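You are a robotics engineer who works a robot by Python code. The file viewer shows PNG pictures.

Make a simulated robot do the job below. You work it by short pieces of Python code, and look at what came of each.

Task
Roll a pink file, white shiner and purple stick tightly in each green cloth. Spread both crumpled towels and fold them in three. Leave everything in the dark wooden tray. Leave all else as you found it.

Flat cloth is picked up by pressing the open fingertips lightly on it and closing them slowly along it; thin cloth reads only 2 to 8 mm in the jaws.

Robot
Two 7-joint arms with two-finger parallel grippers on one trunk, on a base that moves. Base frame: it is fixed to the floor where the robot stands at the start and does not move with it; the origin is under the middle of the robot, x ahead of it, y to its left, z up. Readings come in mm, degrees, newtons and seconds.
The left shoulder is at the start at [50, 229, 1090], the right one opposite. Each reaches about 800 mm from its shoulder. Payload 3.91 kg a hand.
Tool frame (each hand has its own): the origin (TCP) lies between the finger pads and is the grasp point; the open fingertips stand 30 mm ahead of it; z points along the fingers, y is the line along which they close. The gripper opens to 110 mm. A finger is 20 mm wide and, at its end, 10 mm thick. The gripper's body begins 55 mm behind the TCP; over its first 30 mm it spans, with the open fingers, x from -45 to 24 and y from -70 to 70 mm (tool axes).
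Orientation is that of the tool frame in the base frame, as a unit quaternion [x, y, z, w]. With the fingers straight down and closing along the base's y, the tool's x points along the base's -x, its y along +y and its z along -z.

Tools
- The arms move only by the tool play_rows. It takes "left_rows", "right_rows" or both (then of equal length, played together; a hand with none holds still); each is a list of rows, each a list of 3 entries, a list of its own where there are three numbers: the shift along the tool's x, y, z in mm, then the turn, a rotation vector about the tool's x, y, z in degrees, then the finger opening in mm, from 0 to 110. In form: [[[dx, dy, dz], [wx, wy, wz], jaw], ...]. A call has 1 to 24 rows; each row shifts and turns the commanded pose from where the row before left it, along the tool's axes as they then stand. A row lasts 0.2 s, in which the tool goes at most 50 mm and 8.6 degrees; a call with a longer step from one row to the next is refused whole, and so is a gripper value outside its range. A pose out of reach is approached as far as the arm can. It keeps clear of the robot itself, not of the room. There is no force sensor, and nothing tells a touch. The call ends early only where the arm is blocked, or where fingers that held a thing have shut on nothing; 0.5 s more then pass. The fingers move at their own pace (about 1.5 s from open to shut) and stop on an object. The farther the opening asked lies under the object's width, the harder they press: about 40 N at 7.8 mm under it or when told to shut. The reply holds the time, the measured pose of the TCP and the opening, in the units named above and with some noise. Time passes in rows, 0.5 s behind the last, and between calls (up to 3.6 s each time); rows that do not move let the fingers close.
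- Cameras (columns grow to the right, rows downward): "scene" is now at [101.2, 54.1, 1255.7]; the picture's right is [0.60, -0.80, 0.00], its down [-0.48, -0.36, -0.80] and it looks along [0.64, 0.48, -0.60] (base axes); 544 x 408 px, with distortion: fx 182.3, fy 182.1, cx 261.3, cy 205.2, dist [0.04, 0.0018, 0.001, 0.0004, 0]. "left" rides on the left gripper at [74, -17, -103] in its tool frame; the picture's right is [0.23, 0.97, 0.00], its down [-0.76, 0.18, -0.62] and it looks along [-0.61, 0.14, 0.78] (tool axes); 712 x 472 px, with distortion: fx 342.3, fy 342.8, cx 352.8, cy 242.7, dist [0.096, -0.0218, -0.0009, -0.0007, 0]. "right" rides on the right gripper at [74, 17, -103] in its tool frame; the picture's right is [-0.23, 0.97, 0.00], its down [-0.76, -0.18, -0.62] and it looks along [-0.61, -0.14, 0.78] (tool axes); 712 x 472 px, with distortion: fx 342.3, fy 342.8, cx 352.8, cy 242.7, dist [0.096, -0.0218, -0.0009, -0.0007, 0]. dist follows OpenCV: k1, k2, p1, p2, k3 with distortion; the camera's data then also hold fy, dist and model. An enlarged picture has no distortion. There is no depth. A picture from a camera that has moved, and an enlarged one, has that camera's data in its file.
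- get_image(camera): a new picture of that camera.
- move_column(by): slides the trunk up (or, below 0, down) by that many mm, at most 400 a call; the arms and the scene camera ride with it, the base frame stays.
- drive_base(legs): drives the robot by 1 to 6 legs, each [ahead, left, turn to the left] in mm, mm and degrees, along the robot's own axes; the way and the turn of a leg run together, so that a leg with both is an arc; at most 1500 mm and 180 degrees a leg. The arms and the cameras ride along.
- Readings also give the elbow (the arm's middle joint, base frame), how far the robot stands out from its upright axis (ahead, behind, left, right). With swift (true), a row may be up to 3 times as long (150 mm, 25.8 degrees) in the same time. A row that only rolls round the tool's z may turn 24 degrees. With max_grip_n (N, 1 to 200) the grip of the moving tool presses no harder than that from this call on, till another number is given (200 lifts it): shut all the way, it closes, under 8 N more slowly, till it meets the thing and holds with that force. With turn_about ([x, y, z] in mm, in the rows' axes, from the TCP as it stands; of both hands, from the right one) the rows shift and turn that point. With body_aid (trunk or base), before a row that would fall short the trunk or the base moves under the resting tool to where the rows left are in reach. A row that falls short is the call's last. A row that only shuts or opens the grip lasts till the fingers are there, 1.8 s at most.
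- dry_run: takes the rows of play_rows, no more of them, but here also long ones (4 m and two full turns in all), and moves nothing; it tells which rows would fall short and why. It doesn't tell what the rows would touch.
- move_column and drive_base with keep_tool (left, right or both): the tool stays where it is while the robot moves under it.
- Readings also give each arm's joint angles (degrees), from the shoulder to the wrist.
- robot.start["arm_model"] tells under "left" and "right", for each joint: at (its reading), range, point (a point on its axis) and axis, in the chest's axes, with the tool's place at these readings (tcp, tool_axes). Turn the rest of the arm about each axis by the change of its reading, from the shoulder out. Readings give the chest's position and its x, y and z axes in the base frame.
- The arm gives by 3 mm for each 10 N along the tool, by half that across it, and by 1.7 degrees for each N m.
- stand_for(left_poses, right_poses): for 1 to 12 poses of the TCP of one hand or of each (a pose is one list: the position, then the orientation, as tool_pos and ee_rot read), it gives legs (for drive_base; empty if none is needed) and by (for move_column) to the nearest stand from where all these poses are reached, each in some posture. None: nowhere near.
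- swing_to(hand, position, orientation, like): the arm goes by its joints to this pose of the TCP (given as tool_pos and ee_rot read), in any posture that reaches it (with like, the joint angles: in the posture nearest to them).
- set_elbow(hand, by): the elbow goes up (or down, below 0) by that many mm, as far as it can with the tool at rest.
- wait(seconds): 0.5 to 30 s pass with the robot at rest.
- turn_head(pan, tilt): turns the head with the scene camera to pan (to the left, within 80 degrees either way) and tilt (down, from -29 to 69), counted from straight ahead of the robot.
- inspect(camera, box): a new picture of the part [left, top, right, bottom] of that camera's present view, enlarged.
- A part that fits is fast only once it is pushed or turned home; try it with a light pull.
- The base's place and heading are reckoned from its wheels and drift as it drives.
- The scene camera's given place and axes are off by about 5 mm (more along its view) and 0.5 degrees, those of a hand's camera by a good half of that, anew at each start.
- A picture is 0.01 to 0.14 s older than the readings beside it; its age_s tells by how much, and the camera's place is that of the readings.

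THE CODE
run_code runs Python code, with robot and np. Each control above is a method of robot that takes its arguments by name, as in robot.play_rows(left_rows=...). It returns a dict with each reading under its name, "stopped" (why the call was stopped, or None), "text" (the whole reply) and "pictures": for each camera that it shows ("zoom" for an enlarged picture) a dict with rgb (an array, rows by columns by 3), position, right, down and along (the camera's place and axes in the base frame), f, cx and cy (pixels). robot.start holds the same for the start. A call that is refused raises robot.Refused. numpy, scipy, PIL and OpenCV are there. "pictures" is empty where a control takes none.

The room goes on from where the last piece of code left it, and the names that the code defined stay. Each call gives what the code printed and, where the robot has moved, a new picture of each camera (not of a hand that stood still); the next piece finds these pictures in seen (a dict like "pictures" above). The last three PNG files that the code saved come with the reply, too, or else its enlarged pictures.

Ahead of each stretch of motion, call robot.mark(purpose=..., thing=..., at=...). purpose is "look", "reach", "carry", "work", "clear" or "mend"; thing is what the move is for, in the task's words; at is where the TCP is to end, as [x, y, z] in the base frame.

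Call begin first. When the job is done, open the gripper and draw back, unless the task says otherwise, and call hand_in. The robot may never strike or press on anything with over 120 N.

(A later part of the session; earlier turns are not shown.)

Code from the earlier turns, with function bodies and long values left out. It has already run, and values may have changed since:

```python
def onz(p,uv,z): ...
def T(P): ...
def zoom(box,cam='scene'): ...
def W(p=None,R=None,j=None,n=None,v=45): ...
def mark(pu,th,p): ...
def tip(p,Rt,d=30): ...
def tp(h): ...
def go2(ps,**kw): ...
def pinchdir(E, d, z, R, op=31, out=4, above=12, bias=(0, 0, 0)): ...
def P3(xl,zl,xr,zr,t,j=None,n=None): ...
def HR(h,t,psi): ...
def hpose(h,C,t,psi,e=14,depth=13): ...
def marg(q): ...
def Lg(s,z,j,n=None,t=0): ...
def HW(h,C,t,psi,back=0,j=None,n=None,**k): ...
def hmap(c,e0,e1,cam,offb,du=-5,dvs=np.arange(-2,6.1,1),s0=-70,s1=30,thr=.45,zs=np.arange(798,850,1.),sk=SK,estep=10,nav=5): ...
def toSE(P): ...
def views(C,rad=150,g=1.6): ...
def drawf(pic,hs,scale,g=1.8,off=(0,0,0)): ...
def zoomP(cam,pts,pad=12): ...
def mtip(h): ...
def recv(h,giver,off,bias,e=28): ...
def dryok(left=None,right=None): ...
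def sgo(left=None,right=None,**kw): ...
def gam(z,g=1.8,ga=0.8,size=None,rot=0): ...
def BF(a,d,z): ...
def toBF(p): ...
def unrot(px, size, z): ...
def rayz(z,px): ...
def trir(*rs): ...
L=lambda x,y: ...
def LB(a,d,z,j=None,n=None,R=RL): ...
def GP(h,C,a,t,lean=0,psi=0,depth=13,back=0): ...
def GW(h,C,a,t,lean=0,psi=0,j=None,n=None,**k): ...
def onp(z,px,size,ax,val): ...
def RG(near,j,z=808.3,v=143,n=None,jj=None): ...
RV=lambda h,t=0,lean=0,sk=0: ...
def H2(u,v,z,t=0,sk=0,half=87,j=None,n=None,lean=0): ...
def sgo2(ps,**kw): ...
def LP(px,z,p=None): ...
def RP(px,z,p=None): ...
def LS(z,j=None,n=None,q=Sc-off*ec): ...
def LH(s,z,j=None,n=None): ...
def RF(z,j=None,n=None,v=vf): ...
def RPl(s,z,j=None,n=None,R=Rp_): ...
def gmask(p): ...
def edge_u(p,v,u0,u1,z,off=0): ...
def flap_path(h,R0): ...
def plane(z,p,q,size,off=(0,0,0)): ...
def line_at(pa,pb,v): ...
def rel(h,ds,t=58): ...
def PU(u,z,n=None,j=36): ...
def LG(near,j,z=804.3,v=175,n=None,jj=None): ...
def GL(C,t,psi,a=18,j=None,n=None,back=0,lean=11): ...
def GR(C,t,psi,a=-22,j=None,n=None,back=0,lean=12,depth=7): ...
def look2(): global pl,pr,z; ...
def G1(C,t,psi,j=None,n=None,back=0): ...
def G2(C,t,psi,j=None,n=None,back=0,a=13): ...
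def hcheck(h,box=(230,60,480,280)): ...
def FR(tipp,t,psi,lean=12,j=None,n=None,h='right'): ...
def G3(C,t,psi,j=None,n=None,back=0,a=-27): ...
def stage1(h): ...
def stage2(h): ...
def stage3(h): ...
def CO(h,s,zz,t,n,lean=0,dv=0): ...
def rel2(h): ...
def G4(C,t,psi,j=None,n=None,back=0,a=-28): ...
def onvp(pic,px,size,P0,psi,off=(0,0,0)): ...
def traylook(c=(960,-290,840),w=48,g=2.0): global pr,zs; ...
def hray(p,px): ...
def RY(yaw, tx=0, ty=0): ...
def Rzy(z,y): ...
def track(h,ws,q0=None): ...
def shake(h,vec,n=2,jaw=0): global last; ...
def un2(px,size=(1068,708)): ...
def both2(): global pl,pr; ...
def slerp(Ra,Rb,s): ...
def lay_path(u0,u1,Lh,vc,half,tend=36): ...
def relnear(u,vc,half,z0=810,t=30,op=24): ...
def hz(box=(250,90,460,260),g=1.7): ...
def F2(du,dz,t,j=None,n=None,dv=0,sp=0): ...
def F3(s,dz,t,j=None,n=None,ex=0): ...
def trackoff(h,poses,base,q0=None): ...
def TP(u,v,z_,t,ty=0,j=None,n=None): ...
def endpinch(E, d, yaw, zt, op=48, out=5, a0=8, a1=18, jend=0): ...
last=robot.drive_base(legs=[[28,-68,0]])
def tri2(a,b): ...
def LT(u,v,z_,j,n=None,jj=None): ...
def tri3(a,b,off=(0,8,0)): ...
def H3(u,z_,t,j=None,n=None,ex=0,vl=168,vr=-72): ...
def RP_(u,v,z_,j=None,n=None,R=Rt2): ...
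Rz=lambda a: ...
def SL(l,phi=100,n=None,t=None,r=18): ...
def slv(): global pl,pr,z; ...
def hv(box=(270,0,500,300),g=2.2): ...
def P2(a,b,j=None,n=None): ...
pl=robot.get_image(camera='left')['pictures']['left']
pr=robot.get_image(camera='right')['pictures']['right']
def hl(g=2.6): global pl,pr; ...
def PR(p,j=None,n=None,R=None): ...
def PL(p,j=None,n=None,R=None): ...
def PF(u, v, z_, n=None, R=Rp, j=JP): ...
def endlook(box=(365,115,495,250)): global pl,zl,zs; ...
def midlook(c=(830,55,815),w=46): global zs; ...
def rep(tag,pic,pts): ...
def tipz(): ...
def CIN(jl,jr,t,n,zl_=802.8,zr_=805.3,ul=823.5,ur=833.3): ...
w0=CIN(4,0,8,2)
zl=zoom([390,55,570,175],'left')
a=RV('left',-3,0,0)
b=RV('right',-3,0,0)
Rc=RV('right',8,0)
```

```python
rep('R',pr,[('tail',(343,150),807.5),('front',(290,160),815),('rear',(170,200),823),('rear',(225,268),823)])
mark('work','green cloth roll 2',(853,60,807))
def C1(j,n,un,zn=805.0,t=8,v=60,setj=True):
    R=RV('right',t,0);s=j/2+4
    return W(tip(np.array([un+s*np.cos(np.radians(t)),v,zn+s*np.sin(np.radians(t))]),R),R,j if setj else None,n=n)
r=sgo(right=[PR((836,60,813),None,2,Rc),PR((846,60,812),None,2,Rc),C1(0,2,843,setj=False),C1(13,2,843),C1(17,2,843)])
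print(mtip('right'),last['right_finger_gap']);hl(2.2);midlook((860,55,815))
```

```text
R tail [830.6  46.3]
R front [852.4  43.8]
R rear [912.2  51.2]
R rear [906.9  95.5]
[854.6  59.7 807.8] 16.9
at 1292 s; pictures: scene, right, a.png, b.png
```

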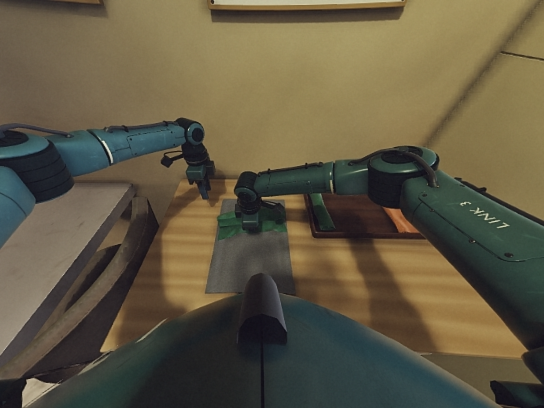

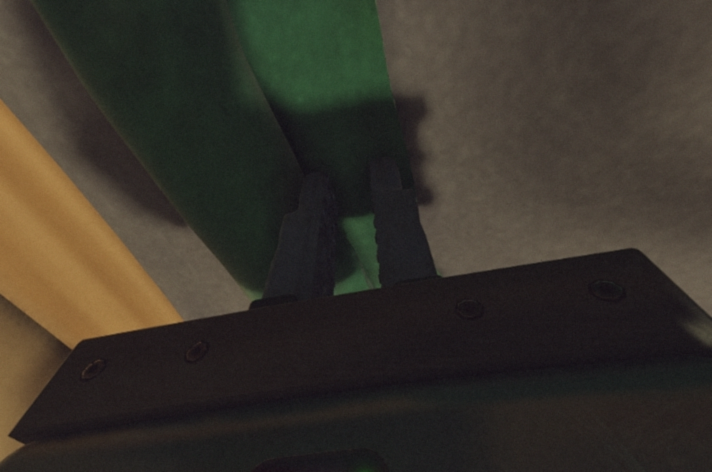

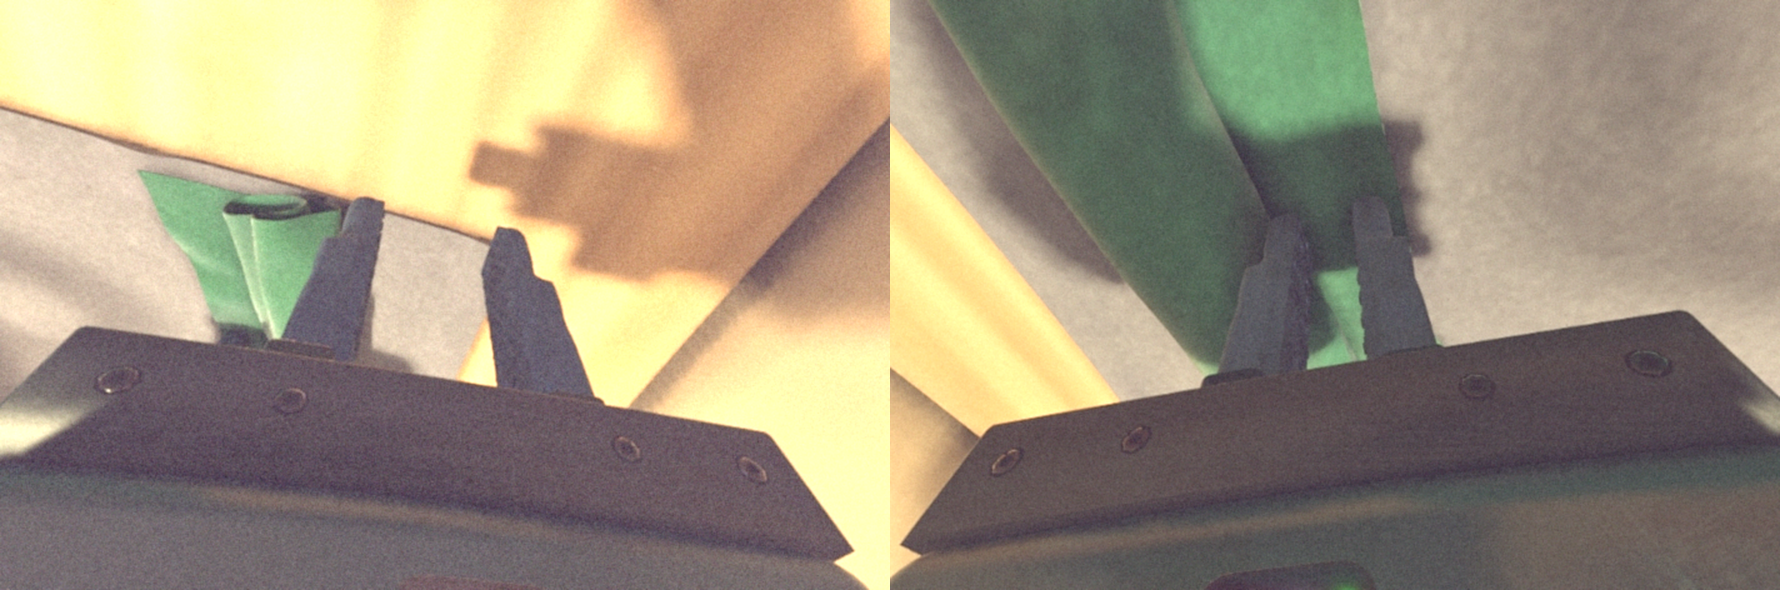

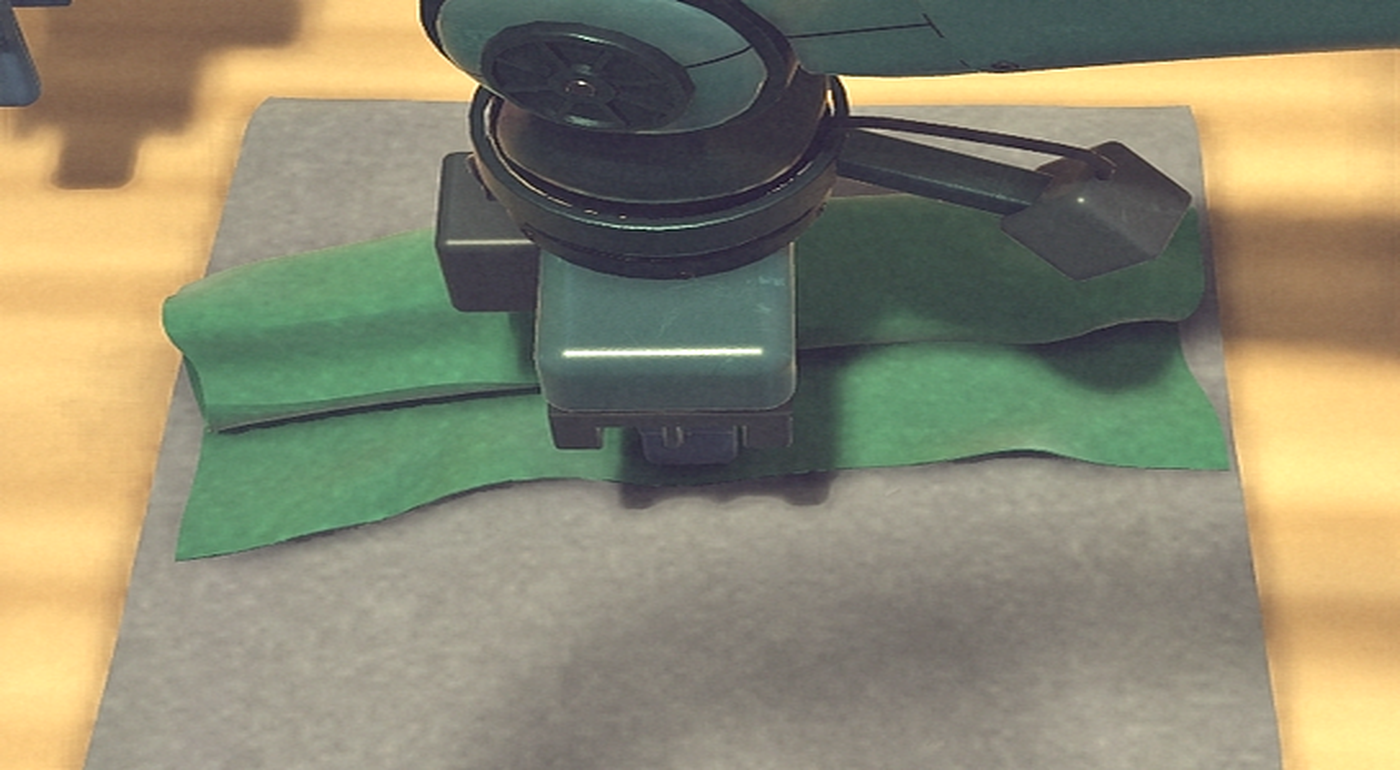

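```python
rep('R',pr,[('tail',(400,130),807.5),('front',(228,10),815),('front',(262,95),815),('front',(300,165),815),('rear',(45,20),823),('rear',(100,105),823),('rear',(170,195),823),('rear',(235,275),823)])
rep('L',pl,[('front',(180,168),812),('rear',(270,172),818)])
zl=zoom([150,135,290,240],'left');gam(zl,2.6,0.75,size=(1000,750)).save('a.png')
```

```text
R tail [830.9  37.7]
R front [876.1  -9.7]
R front [875.7  14.4]
R front [871.2  41.9]
R rear [929.1 -17.8]
R rear [930.7   6.4]
R rear [927.6  43.3]
R rear [921.4  91.6]
L front [848.6 165.7]
L rear [905.3 181.5]
at 1292 s; pictures: a.png
```

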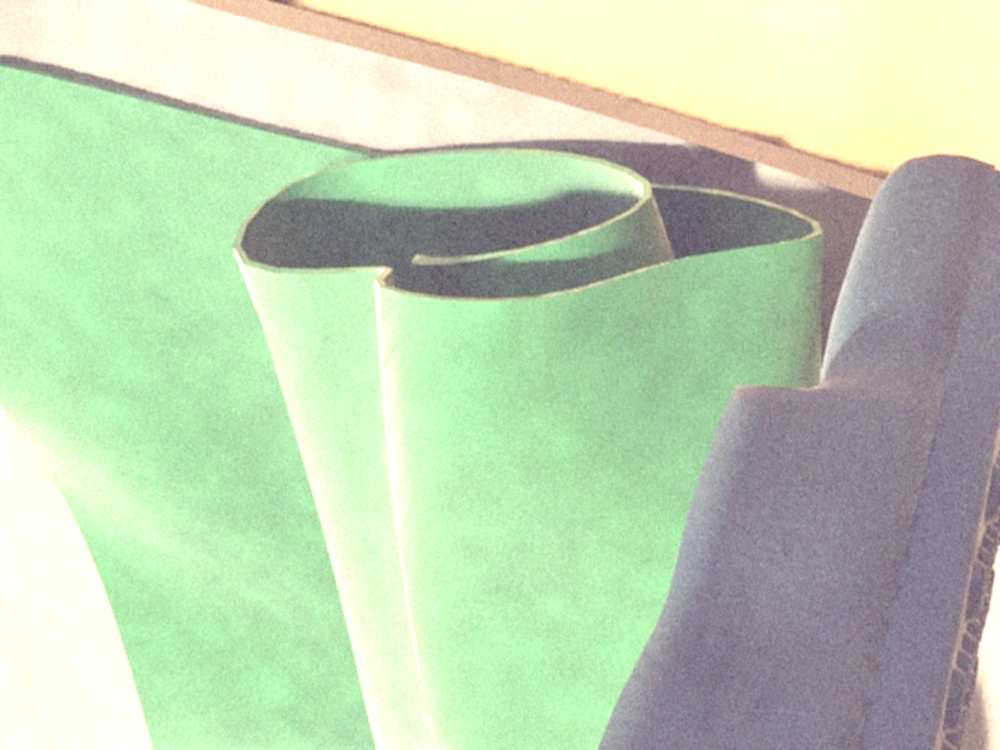

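```python
mark('reach','grey towel far corners',(972,-56,803))
r=sgo(right=[PR((854,60,812),None,1,Rc),PR((847,60,820),None,2,Rc),PR((850,50,862),30,2,Rc)])
r=sgo(left=[PL((970,185,868),37,4,a),PL((980,162,852),37,2,a)],right=[PR((925,-20,878),37,4,b),PR((970,-56,856),37,2,b)],max_grip_n=15)
hl(2.0);midlook((870,55,815))
```

```text
at 1295 s; pictures: scene, right, left, a.png, b.png
```

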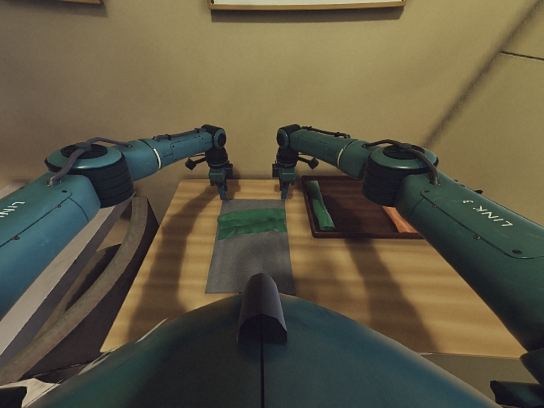

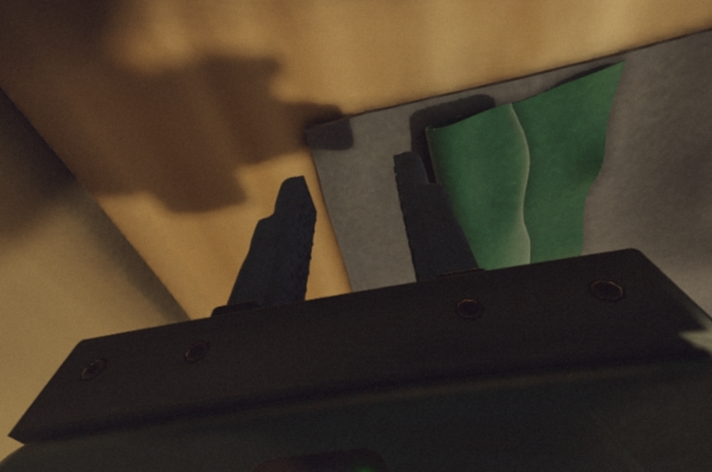

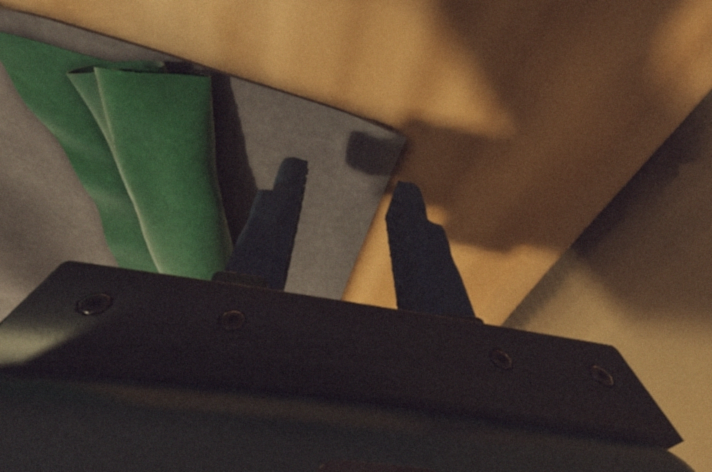

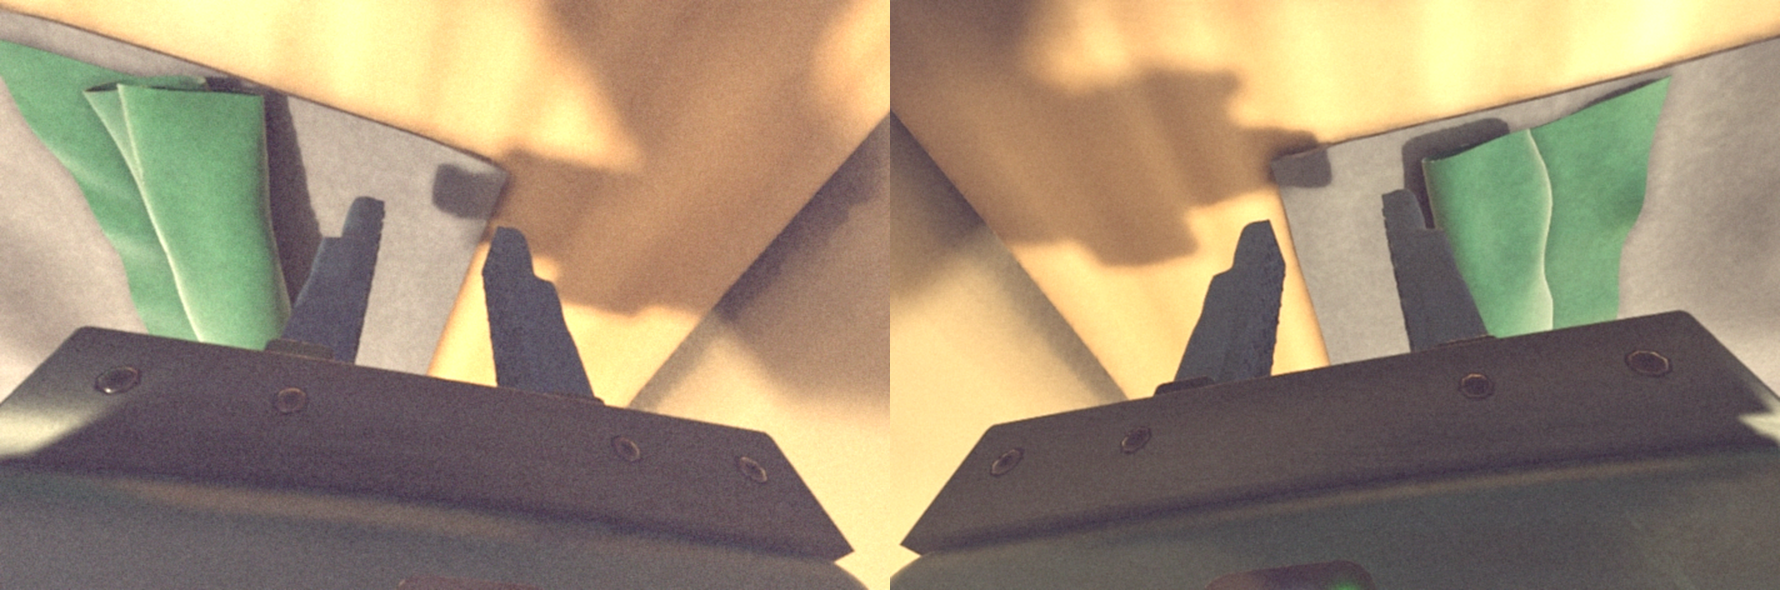

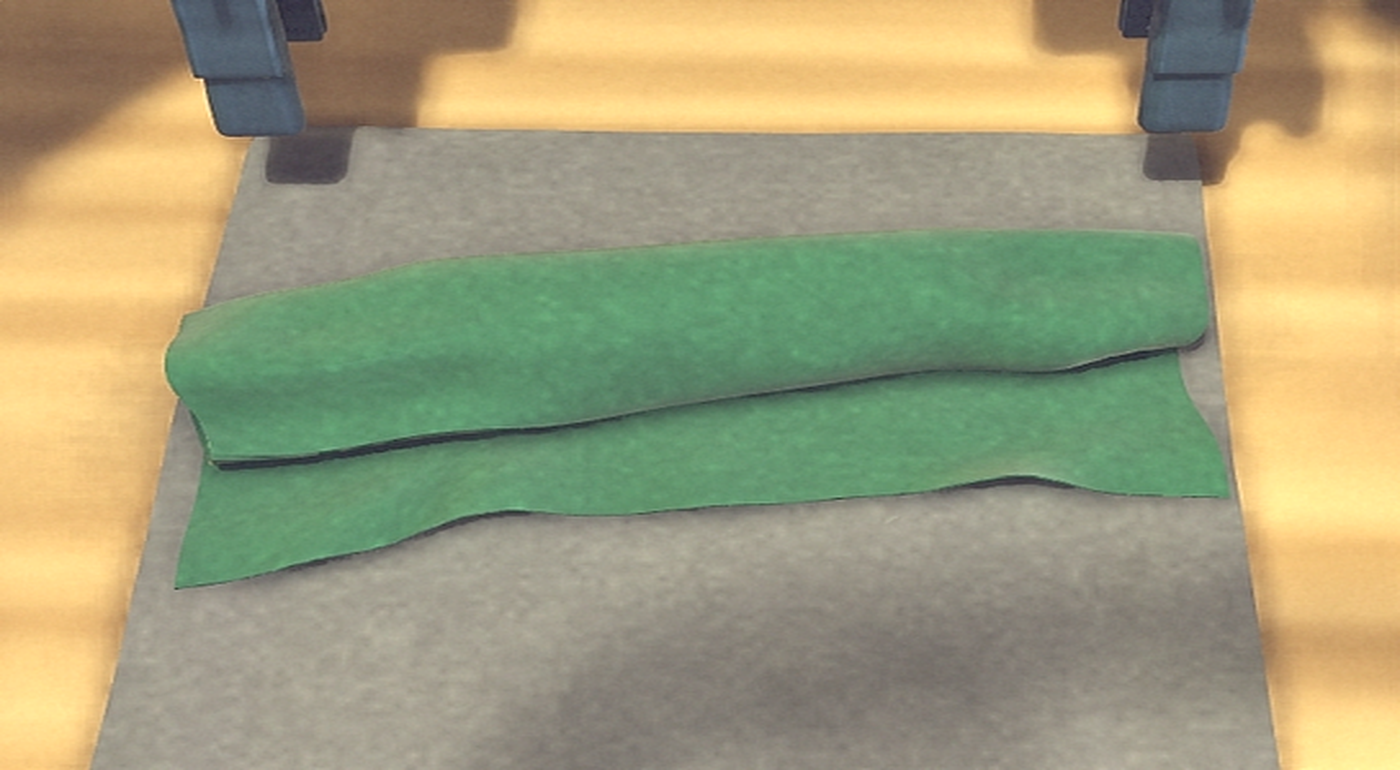

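```python
CL=T(onz(pl,(406,137),803));CR=T(onz(pr,(305,128),807));print(CL,CR)
wl=pinchdir((CL[0],CL[1]-14),(1,0),798.6,a,op=35,above=14);wr=pinchdir((CR[0]+0.5,CR[1]+14),(1,0),802.2,b,op=35,above=14)
r=sgo(left=wl,right=wr,max_grip_n=15)
print(mtip('left'),mtip('right'),last['left_finger_gap'],last['right_finger_gap'])
pL0=tp('left');pR0=tp('right');slv();hv()
```

```text
[1002.3  174.3  803. ] [990. -70. 807.]
DRY: right hand would fall short: row 4 (row 4: joint 4 at its end (1 is at the shoulder); short by 4.0 mm and 0.0 degrees; another posture of the arm reaches the last pose; with body_aid the robot looks for a place from which the rows are in reach)
Traceback (most recent call last):
  File "code526", line 3, in <module>
    r=sgo(left=wl,right=wr,max_grip_n=15)
  File "code225", line 9, in sgo
    if not dryok(left,right): raise RuntimeError('not in reach')
                              ^^^^^^^^^^^^^^^^^^^^^^^^^^^^^^^^^^
RuntimeError: not in reach
at 1295 s; pictures: scene
```

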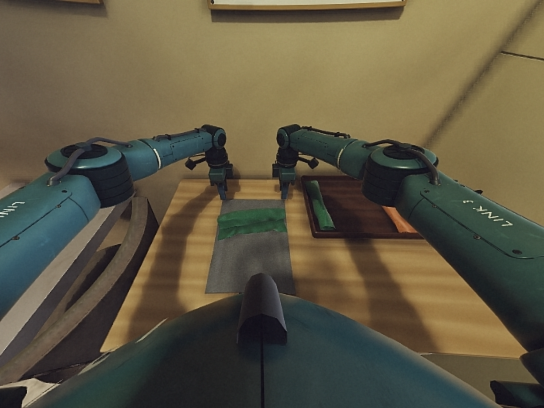

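```python
for tt in(-1.5,-1,0):
    a=RV('left',tt,0,0);b=RV('right',tt,0,0)
    wl=pinchdir((CL[0],CL[1]-14),(1,0),798.6,a,op=35,above=14);wr=pinchdir((CR[0]+0.5,CR[1]+14),(1,0),802.2,b,op=35,above=14)
    if dryok(wl,wr): break
print(tt)
r=sgo(left=wl,right=wr,max_grip_n=15)
print(mtip('left'),mtip('right'),last['left_finger_gap'],last['right_finger_gap'])
pL0=tp('left');pR0=tp('right');slv();hv()
```

```text
-1.5
[972.3 160.2 801.6] [962.  -56.2 804.3] 4.2 5.2
at 1298 s; pictures: scene, right, left, b.png, a.png
```

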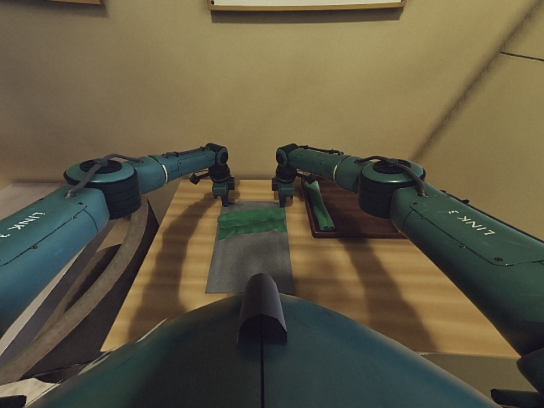

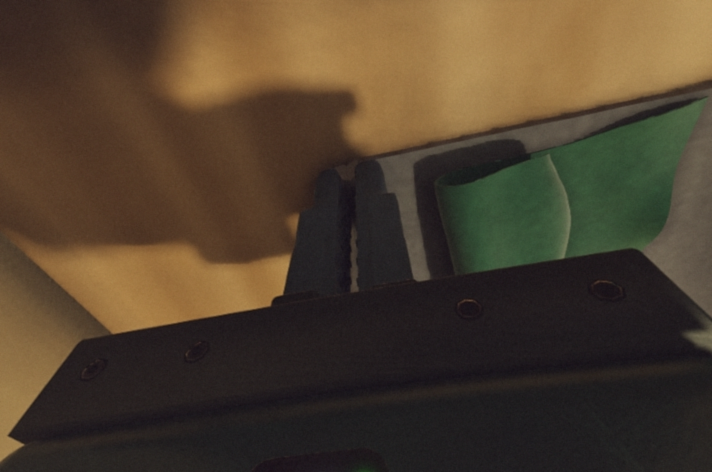

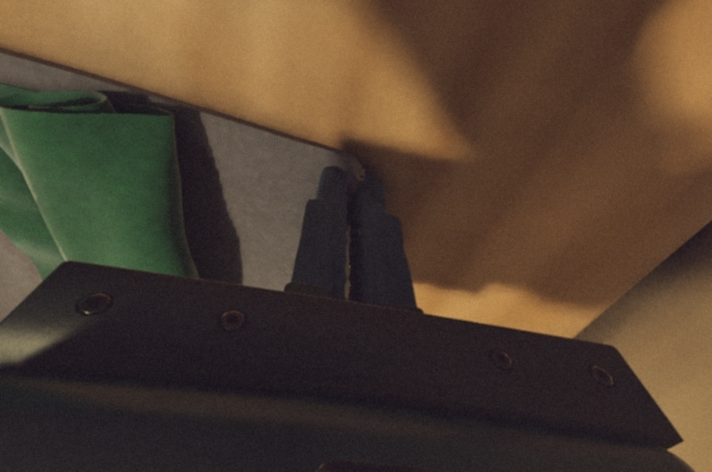

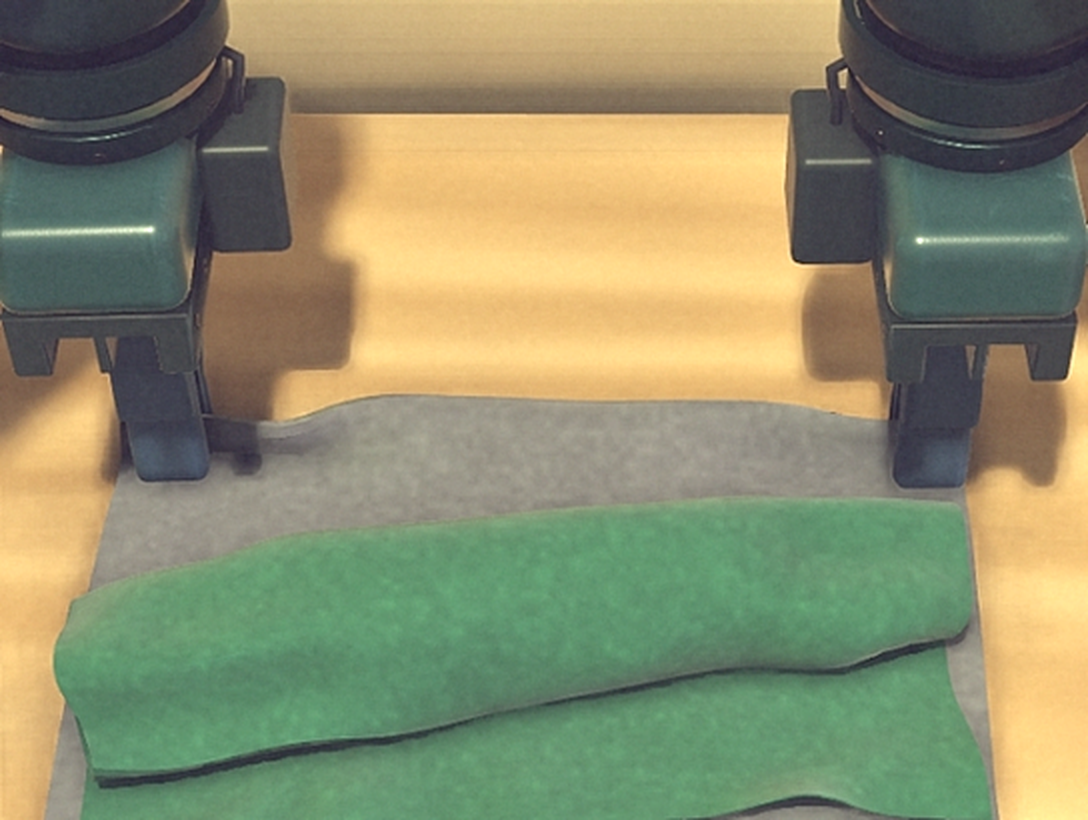

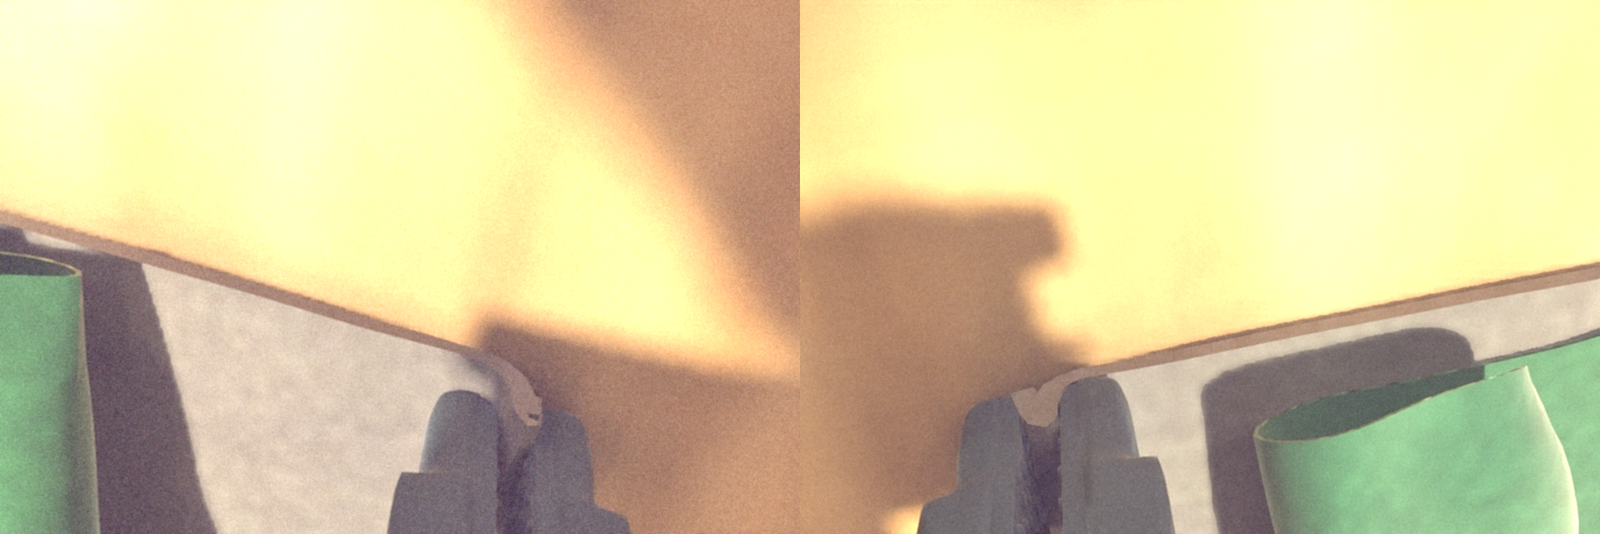

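```python
def SK(l,dl,phi,n,t):
    wl_=SL(l+dl,phi,n,t)[0];wr_=SL(l,phi,n,t)[1]
    s=(np.hypot(216,dl*1.5)-216)/2
    wl_['p']=wl_['p']-[0,s,0];wr_['p']=wr_['p']+[0,s,0];return wl_,wr_
mark('work','green cloth roll 2',SL(100,100,3,6)[1]['p'])
r=sgo2([SK(20,8,60,2,-1),SK(42,16,75,2,0),SK(65,20,90,3,3),SK(88,20,100,3,6)])
print(mtip('left'),mtip('right'),last['left_finger_gap'],last['right_finger_gap'])
slv();hv()
```

```text
[843.8 158.9 915.9] [856.6 -55.5 900.1] 4.7 4.9
at 1300 s; pictures: scene, right, left, b.png, a.png
```

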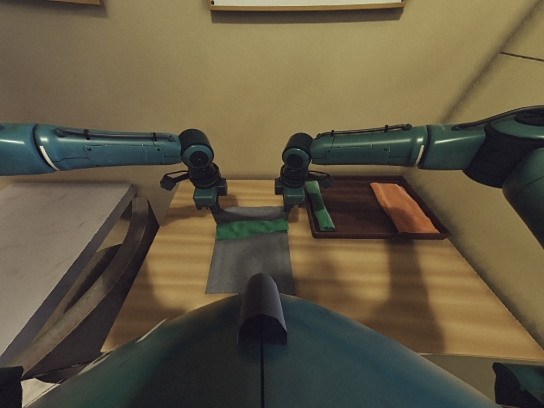

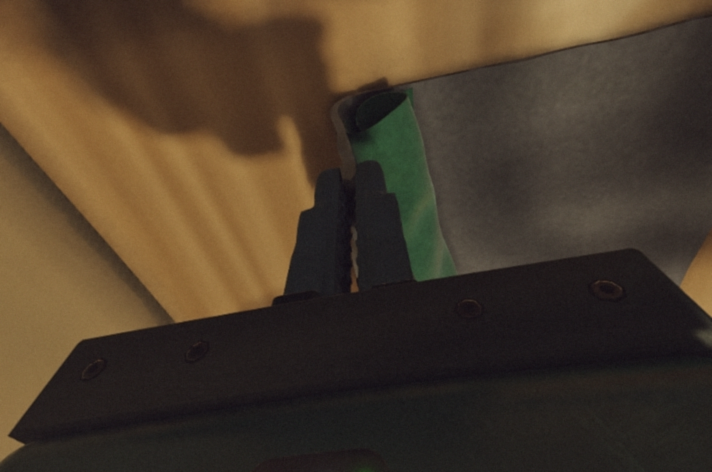

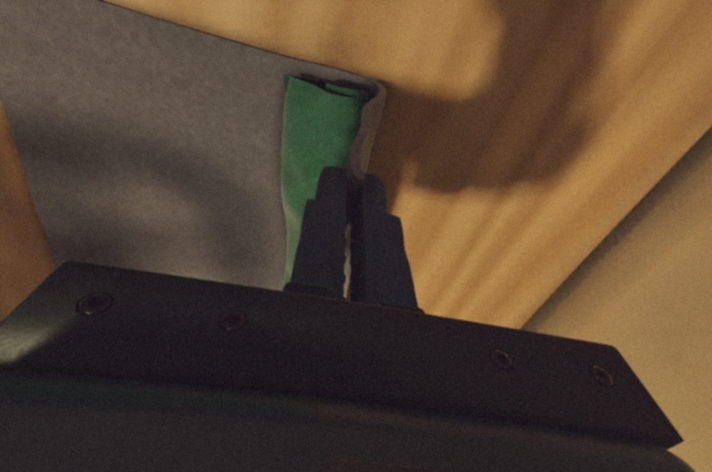

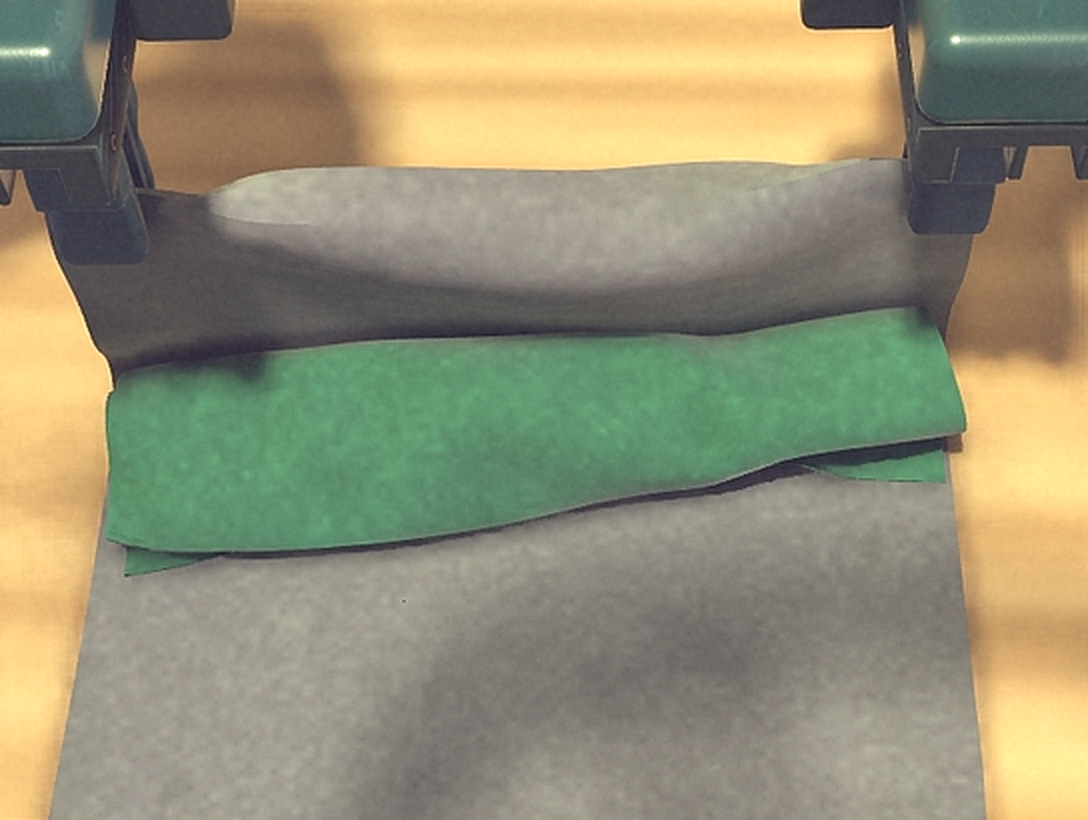

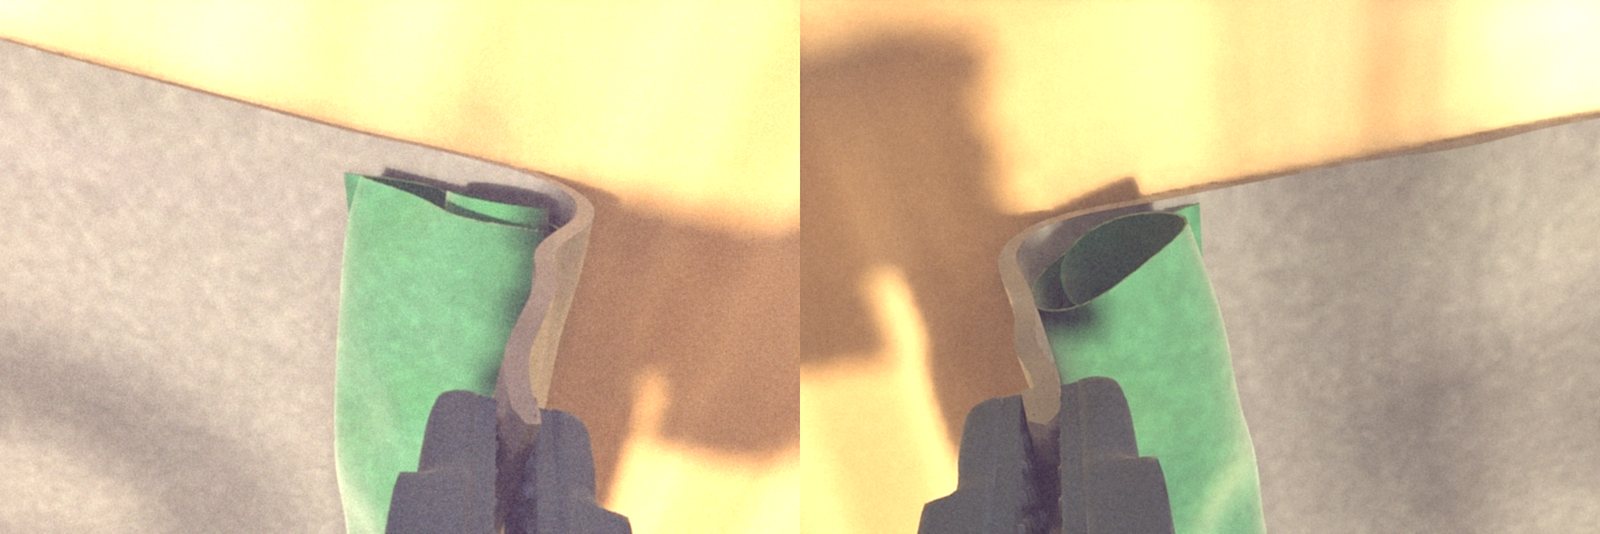

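```python
r=sgo2([SK(105,16,102,3,8),SK(122,12,102,3,8)])
print(mtip('left'),mtip('right'),last['left_finger_gap'],last['right_finger_gap'])
slv();hv()
```

```text
[808.4 158.9 941.7] [812.3 -56.2 933.1] 4.7 4.9
at 1303 s; pictures: scene, right, left, b.png, a.png
```

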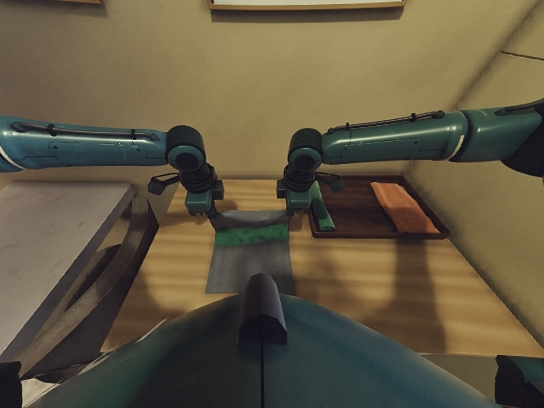

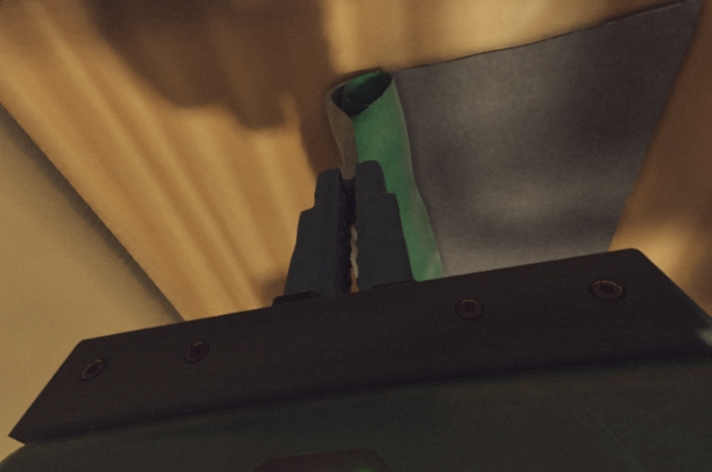

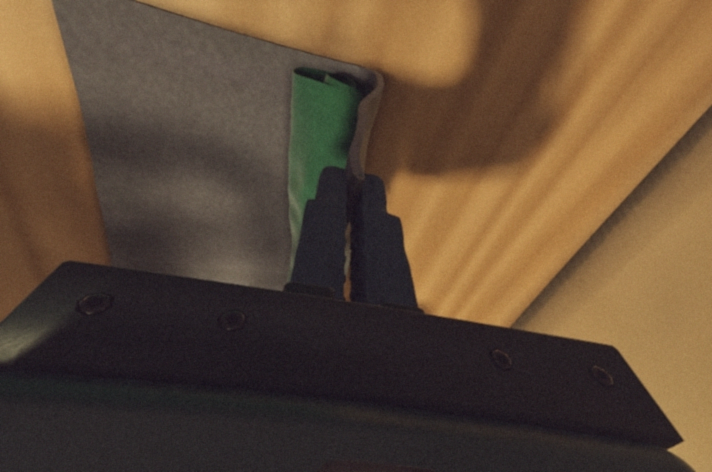

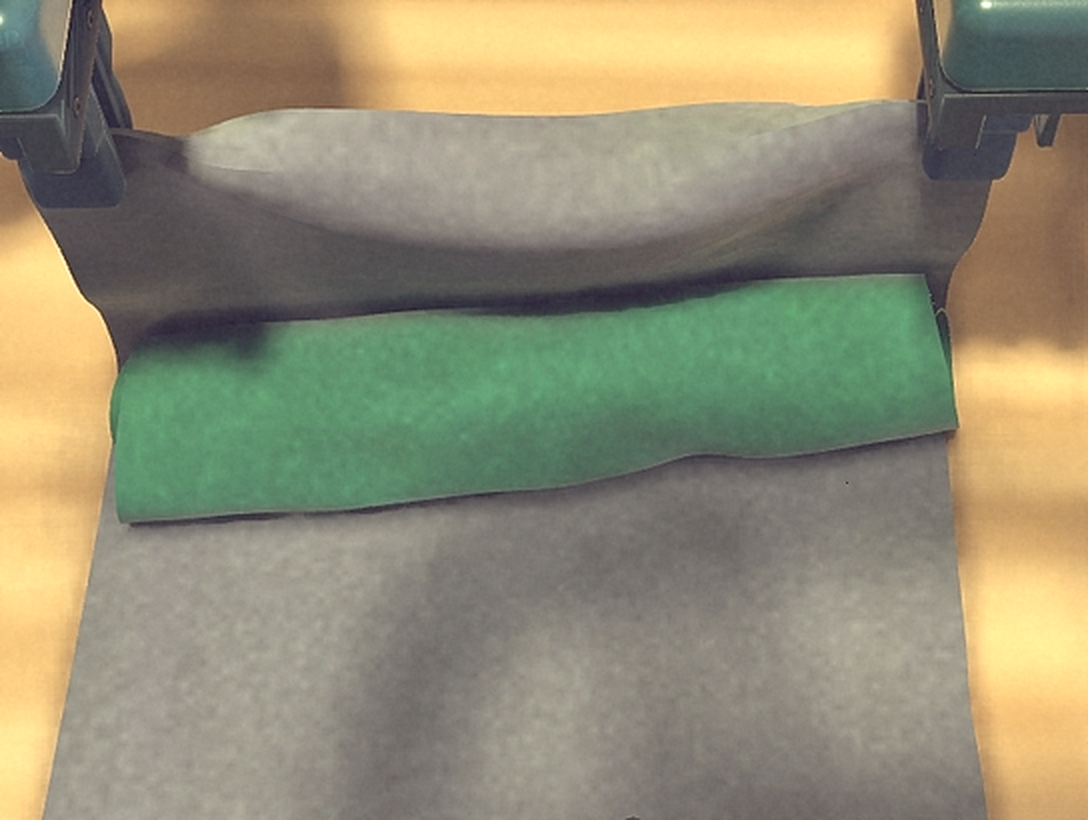

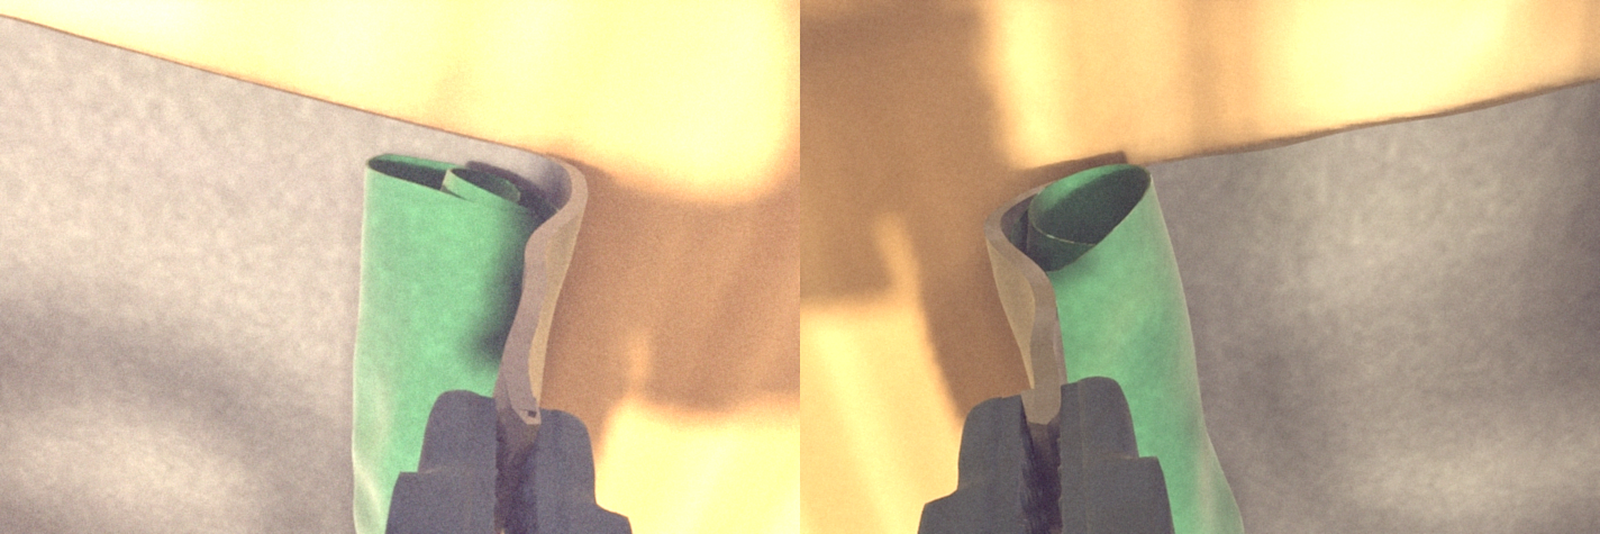

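```python
mark('work','grey towel',pR0+[0,0,16])
r=sgo2([SK(112,8,88,2,2),SK(85,4,78,3,-2),SK(45,0,62,2,-3),F2(-1,16,-2,0,2)])
mark('clear','grey towel',pR0+[10,0,48])
r=sgo(right=[F2(3,17,-2,14,1)[1],F2(9,19,-1,32,2)[1],F2(10,48,0,40,2)[1]],max_grip_n=30)
midlook((830,55,815));hl(2.0)
print(last['left_finger_gap'])
```

```text
4.7
at 1306 s; pictures: scene, right, left, b.png, a.png
```

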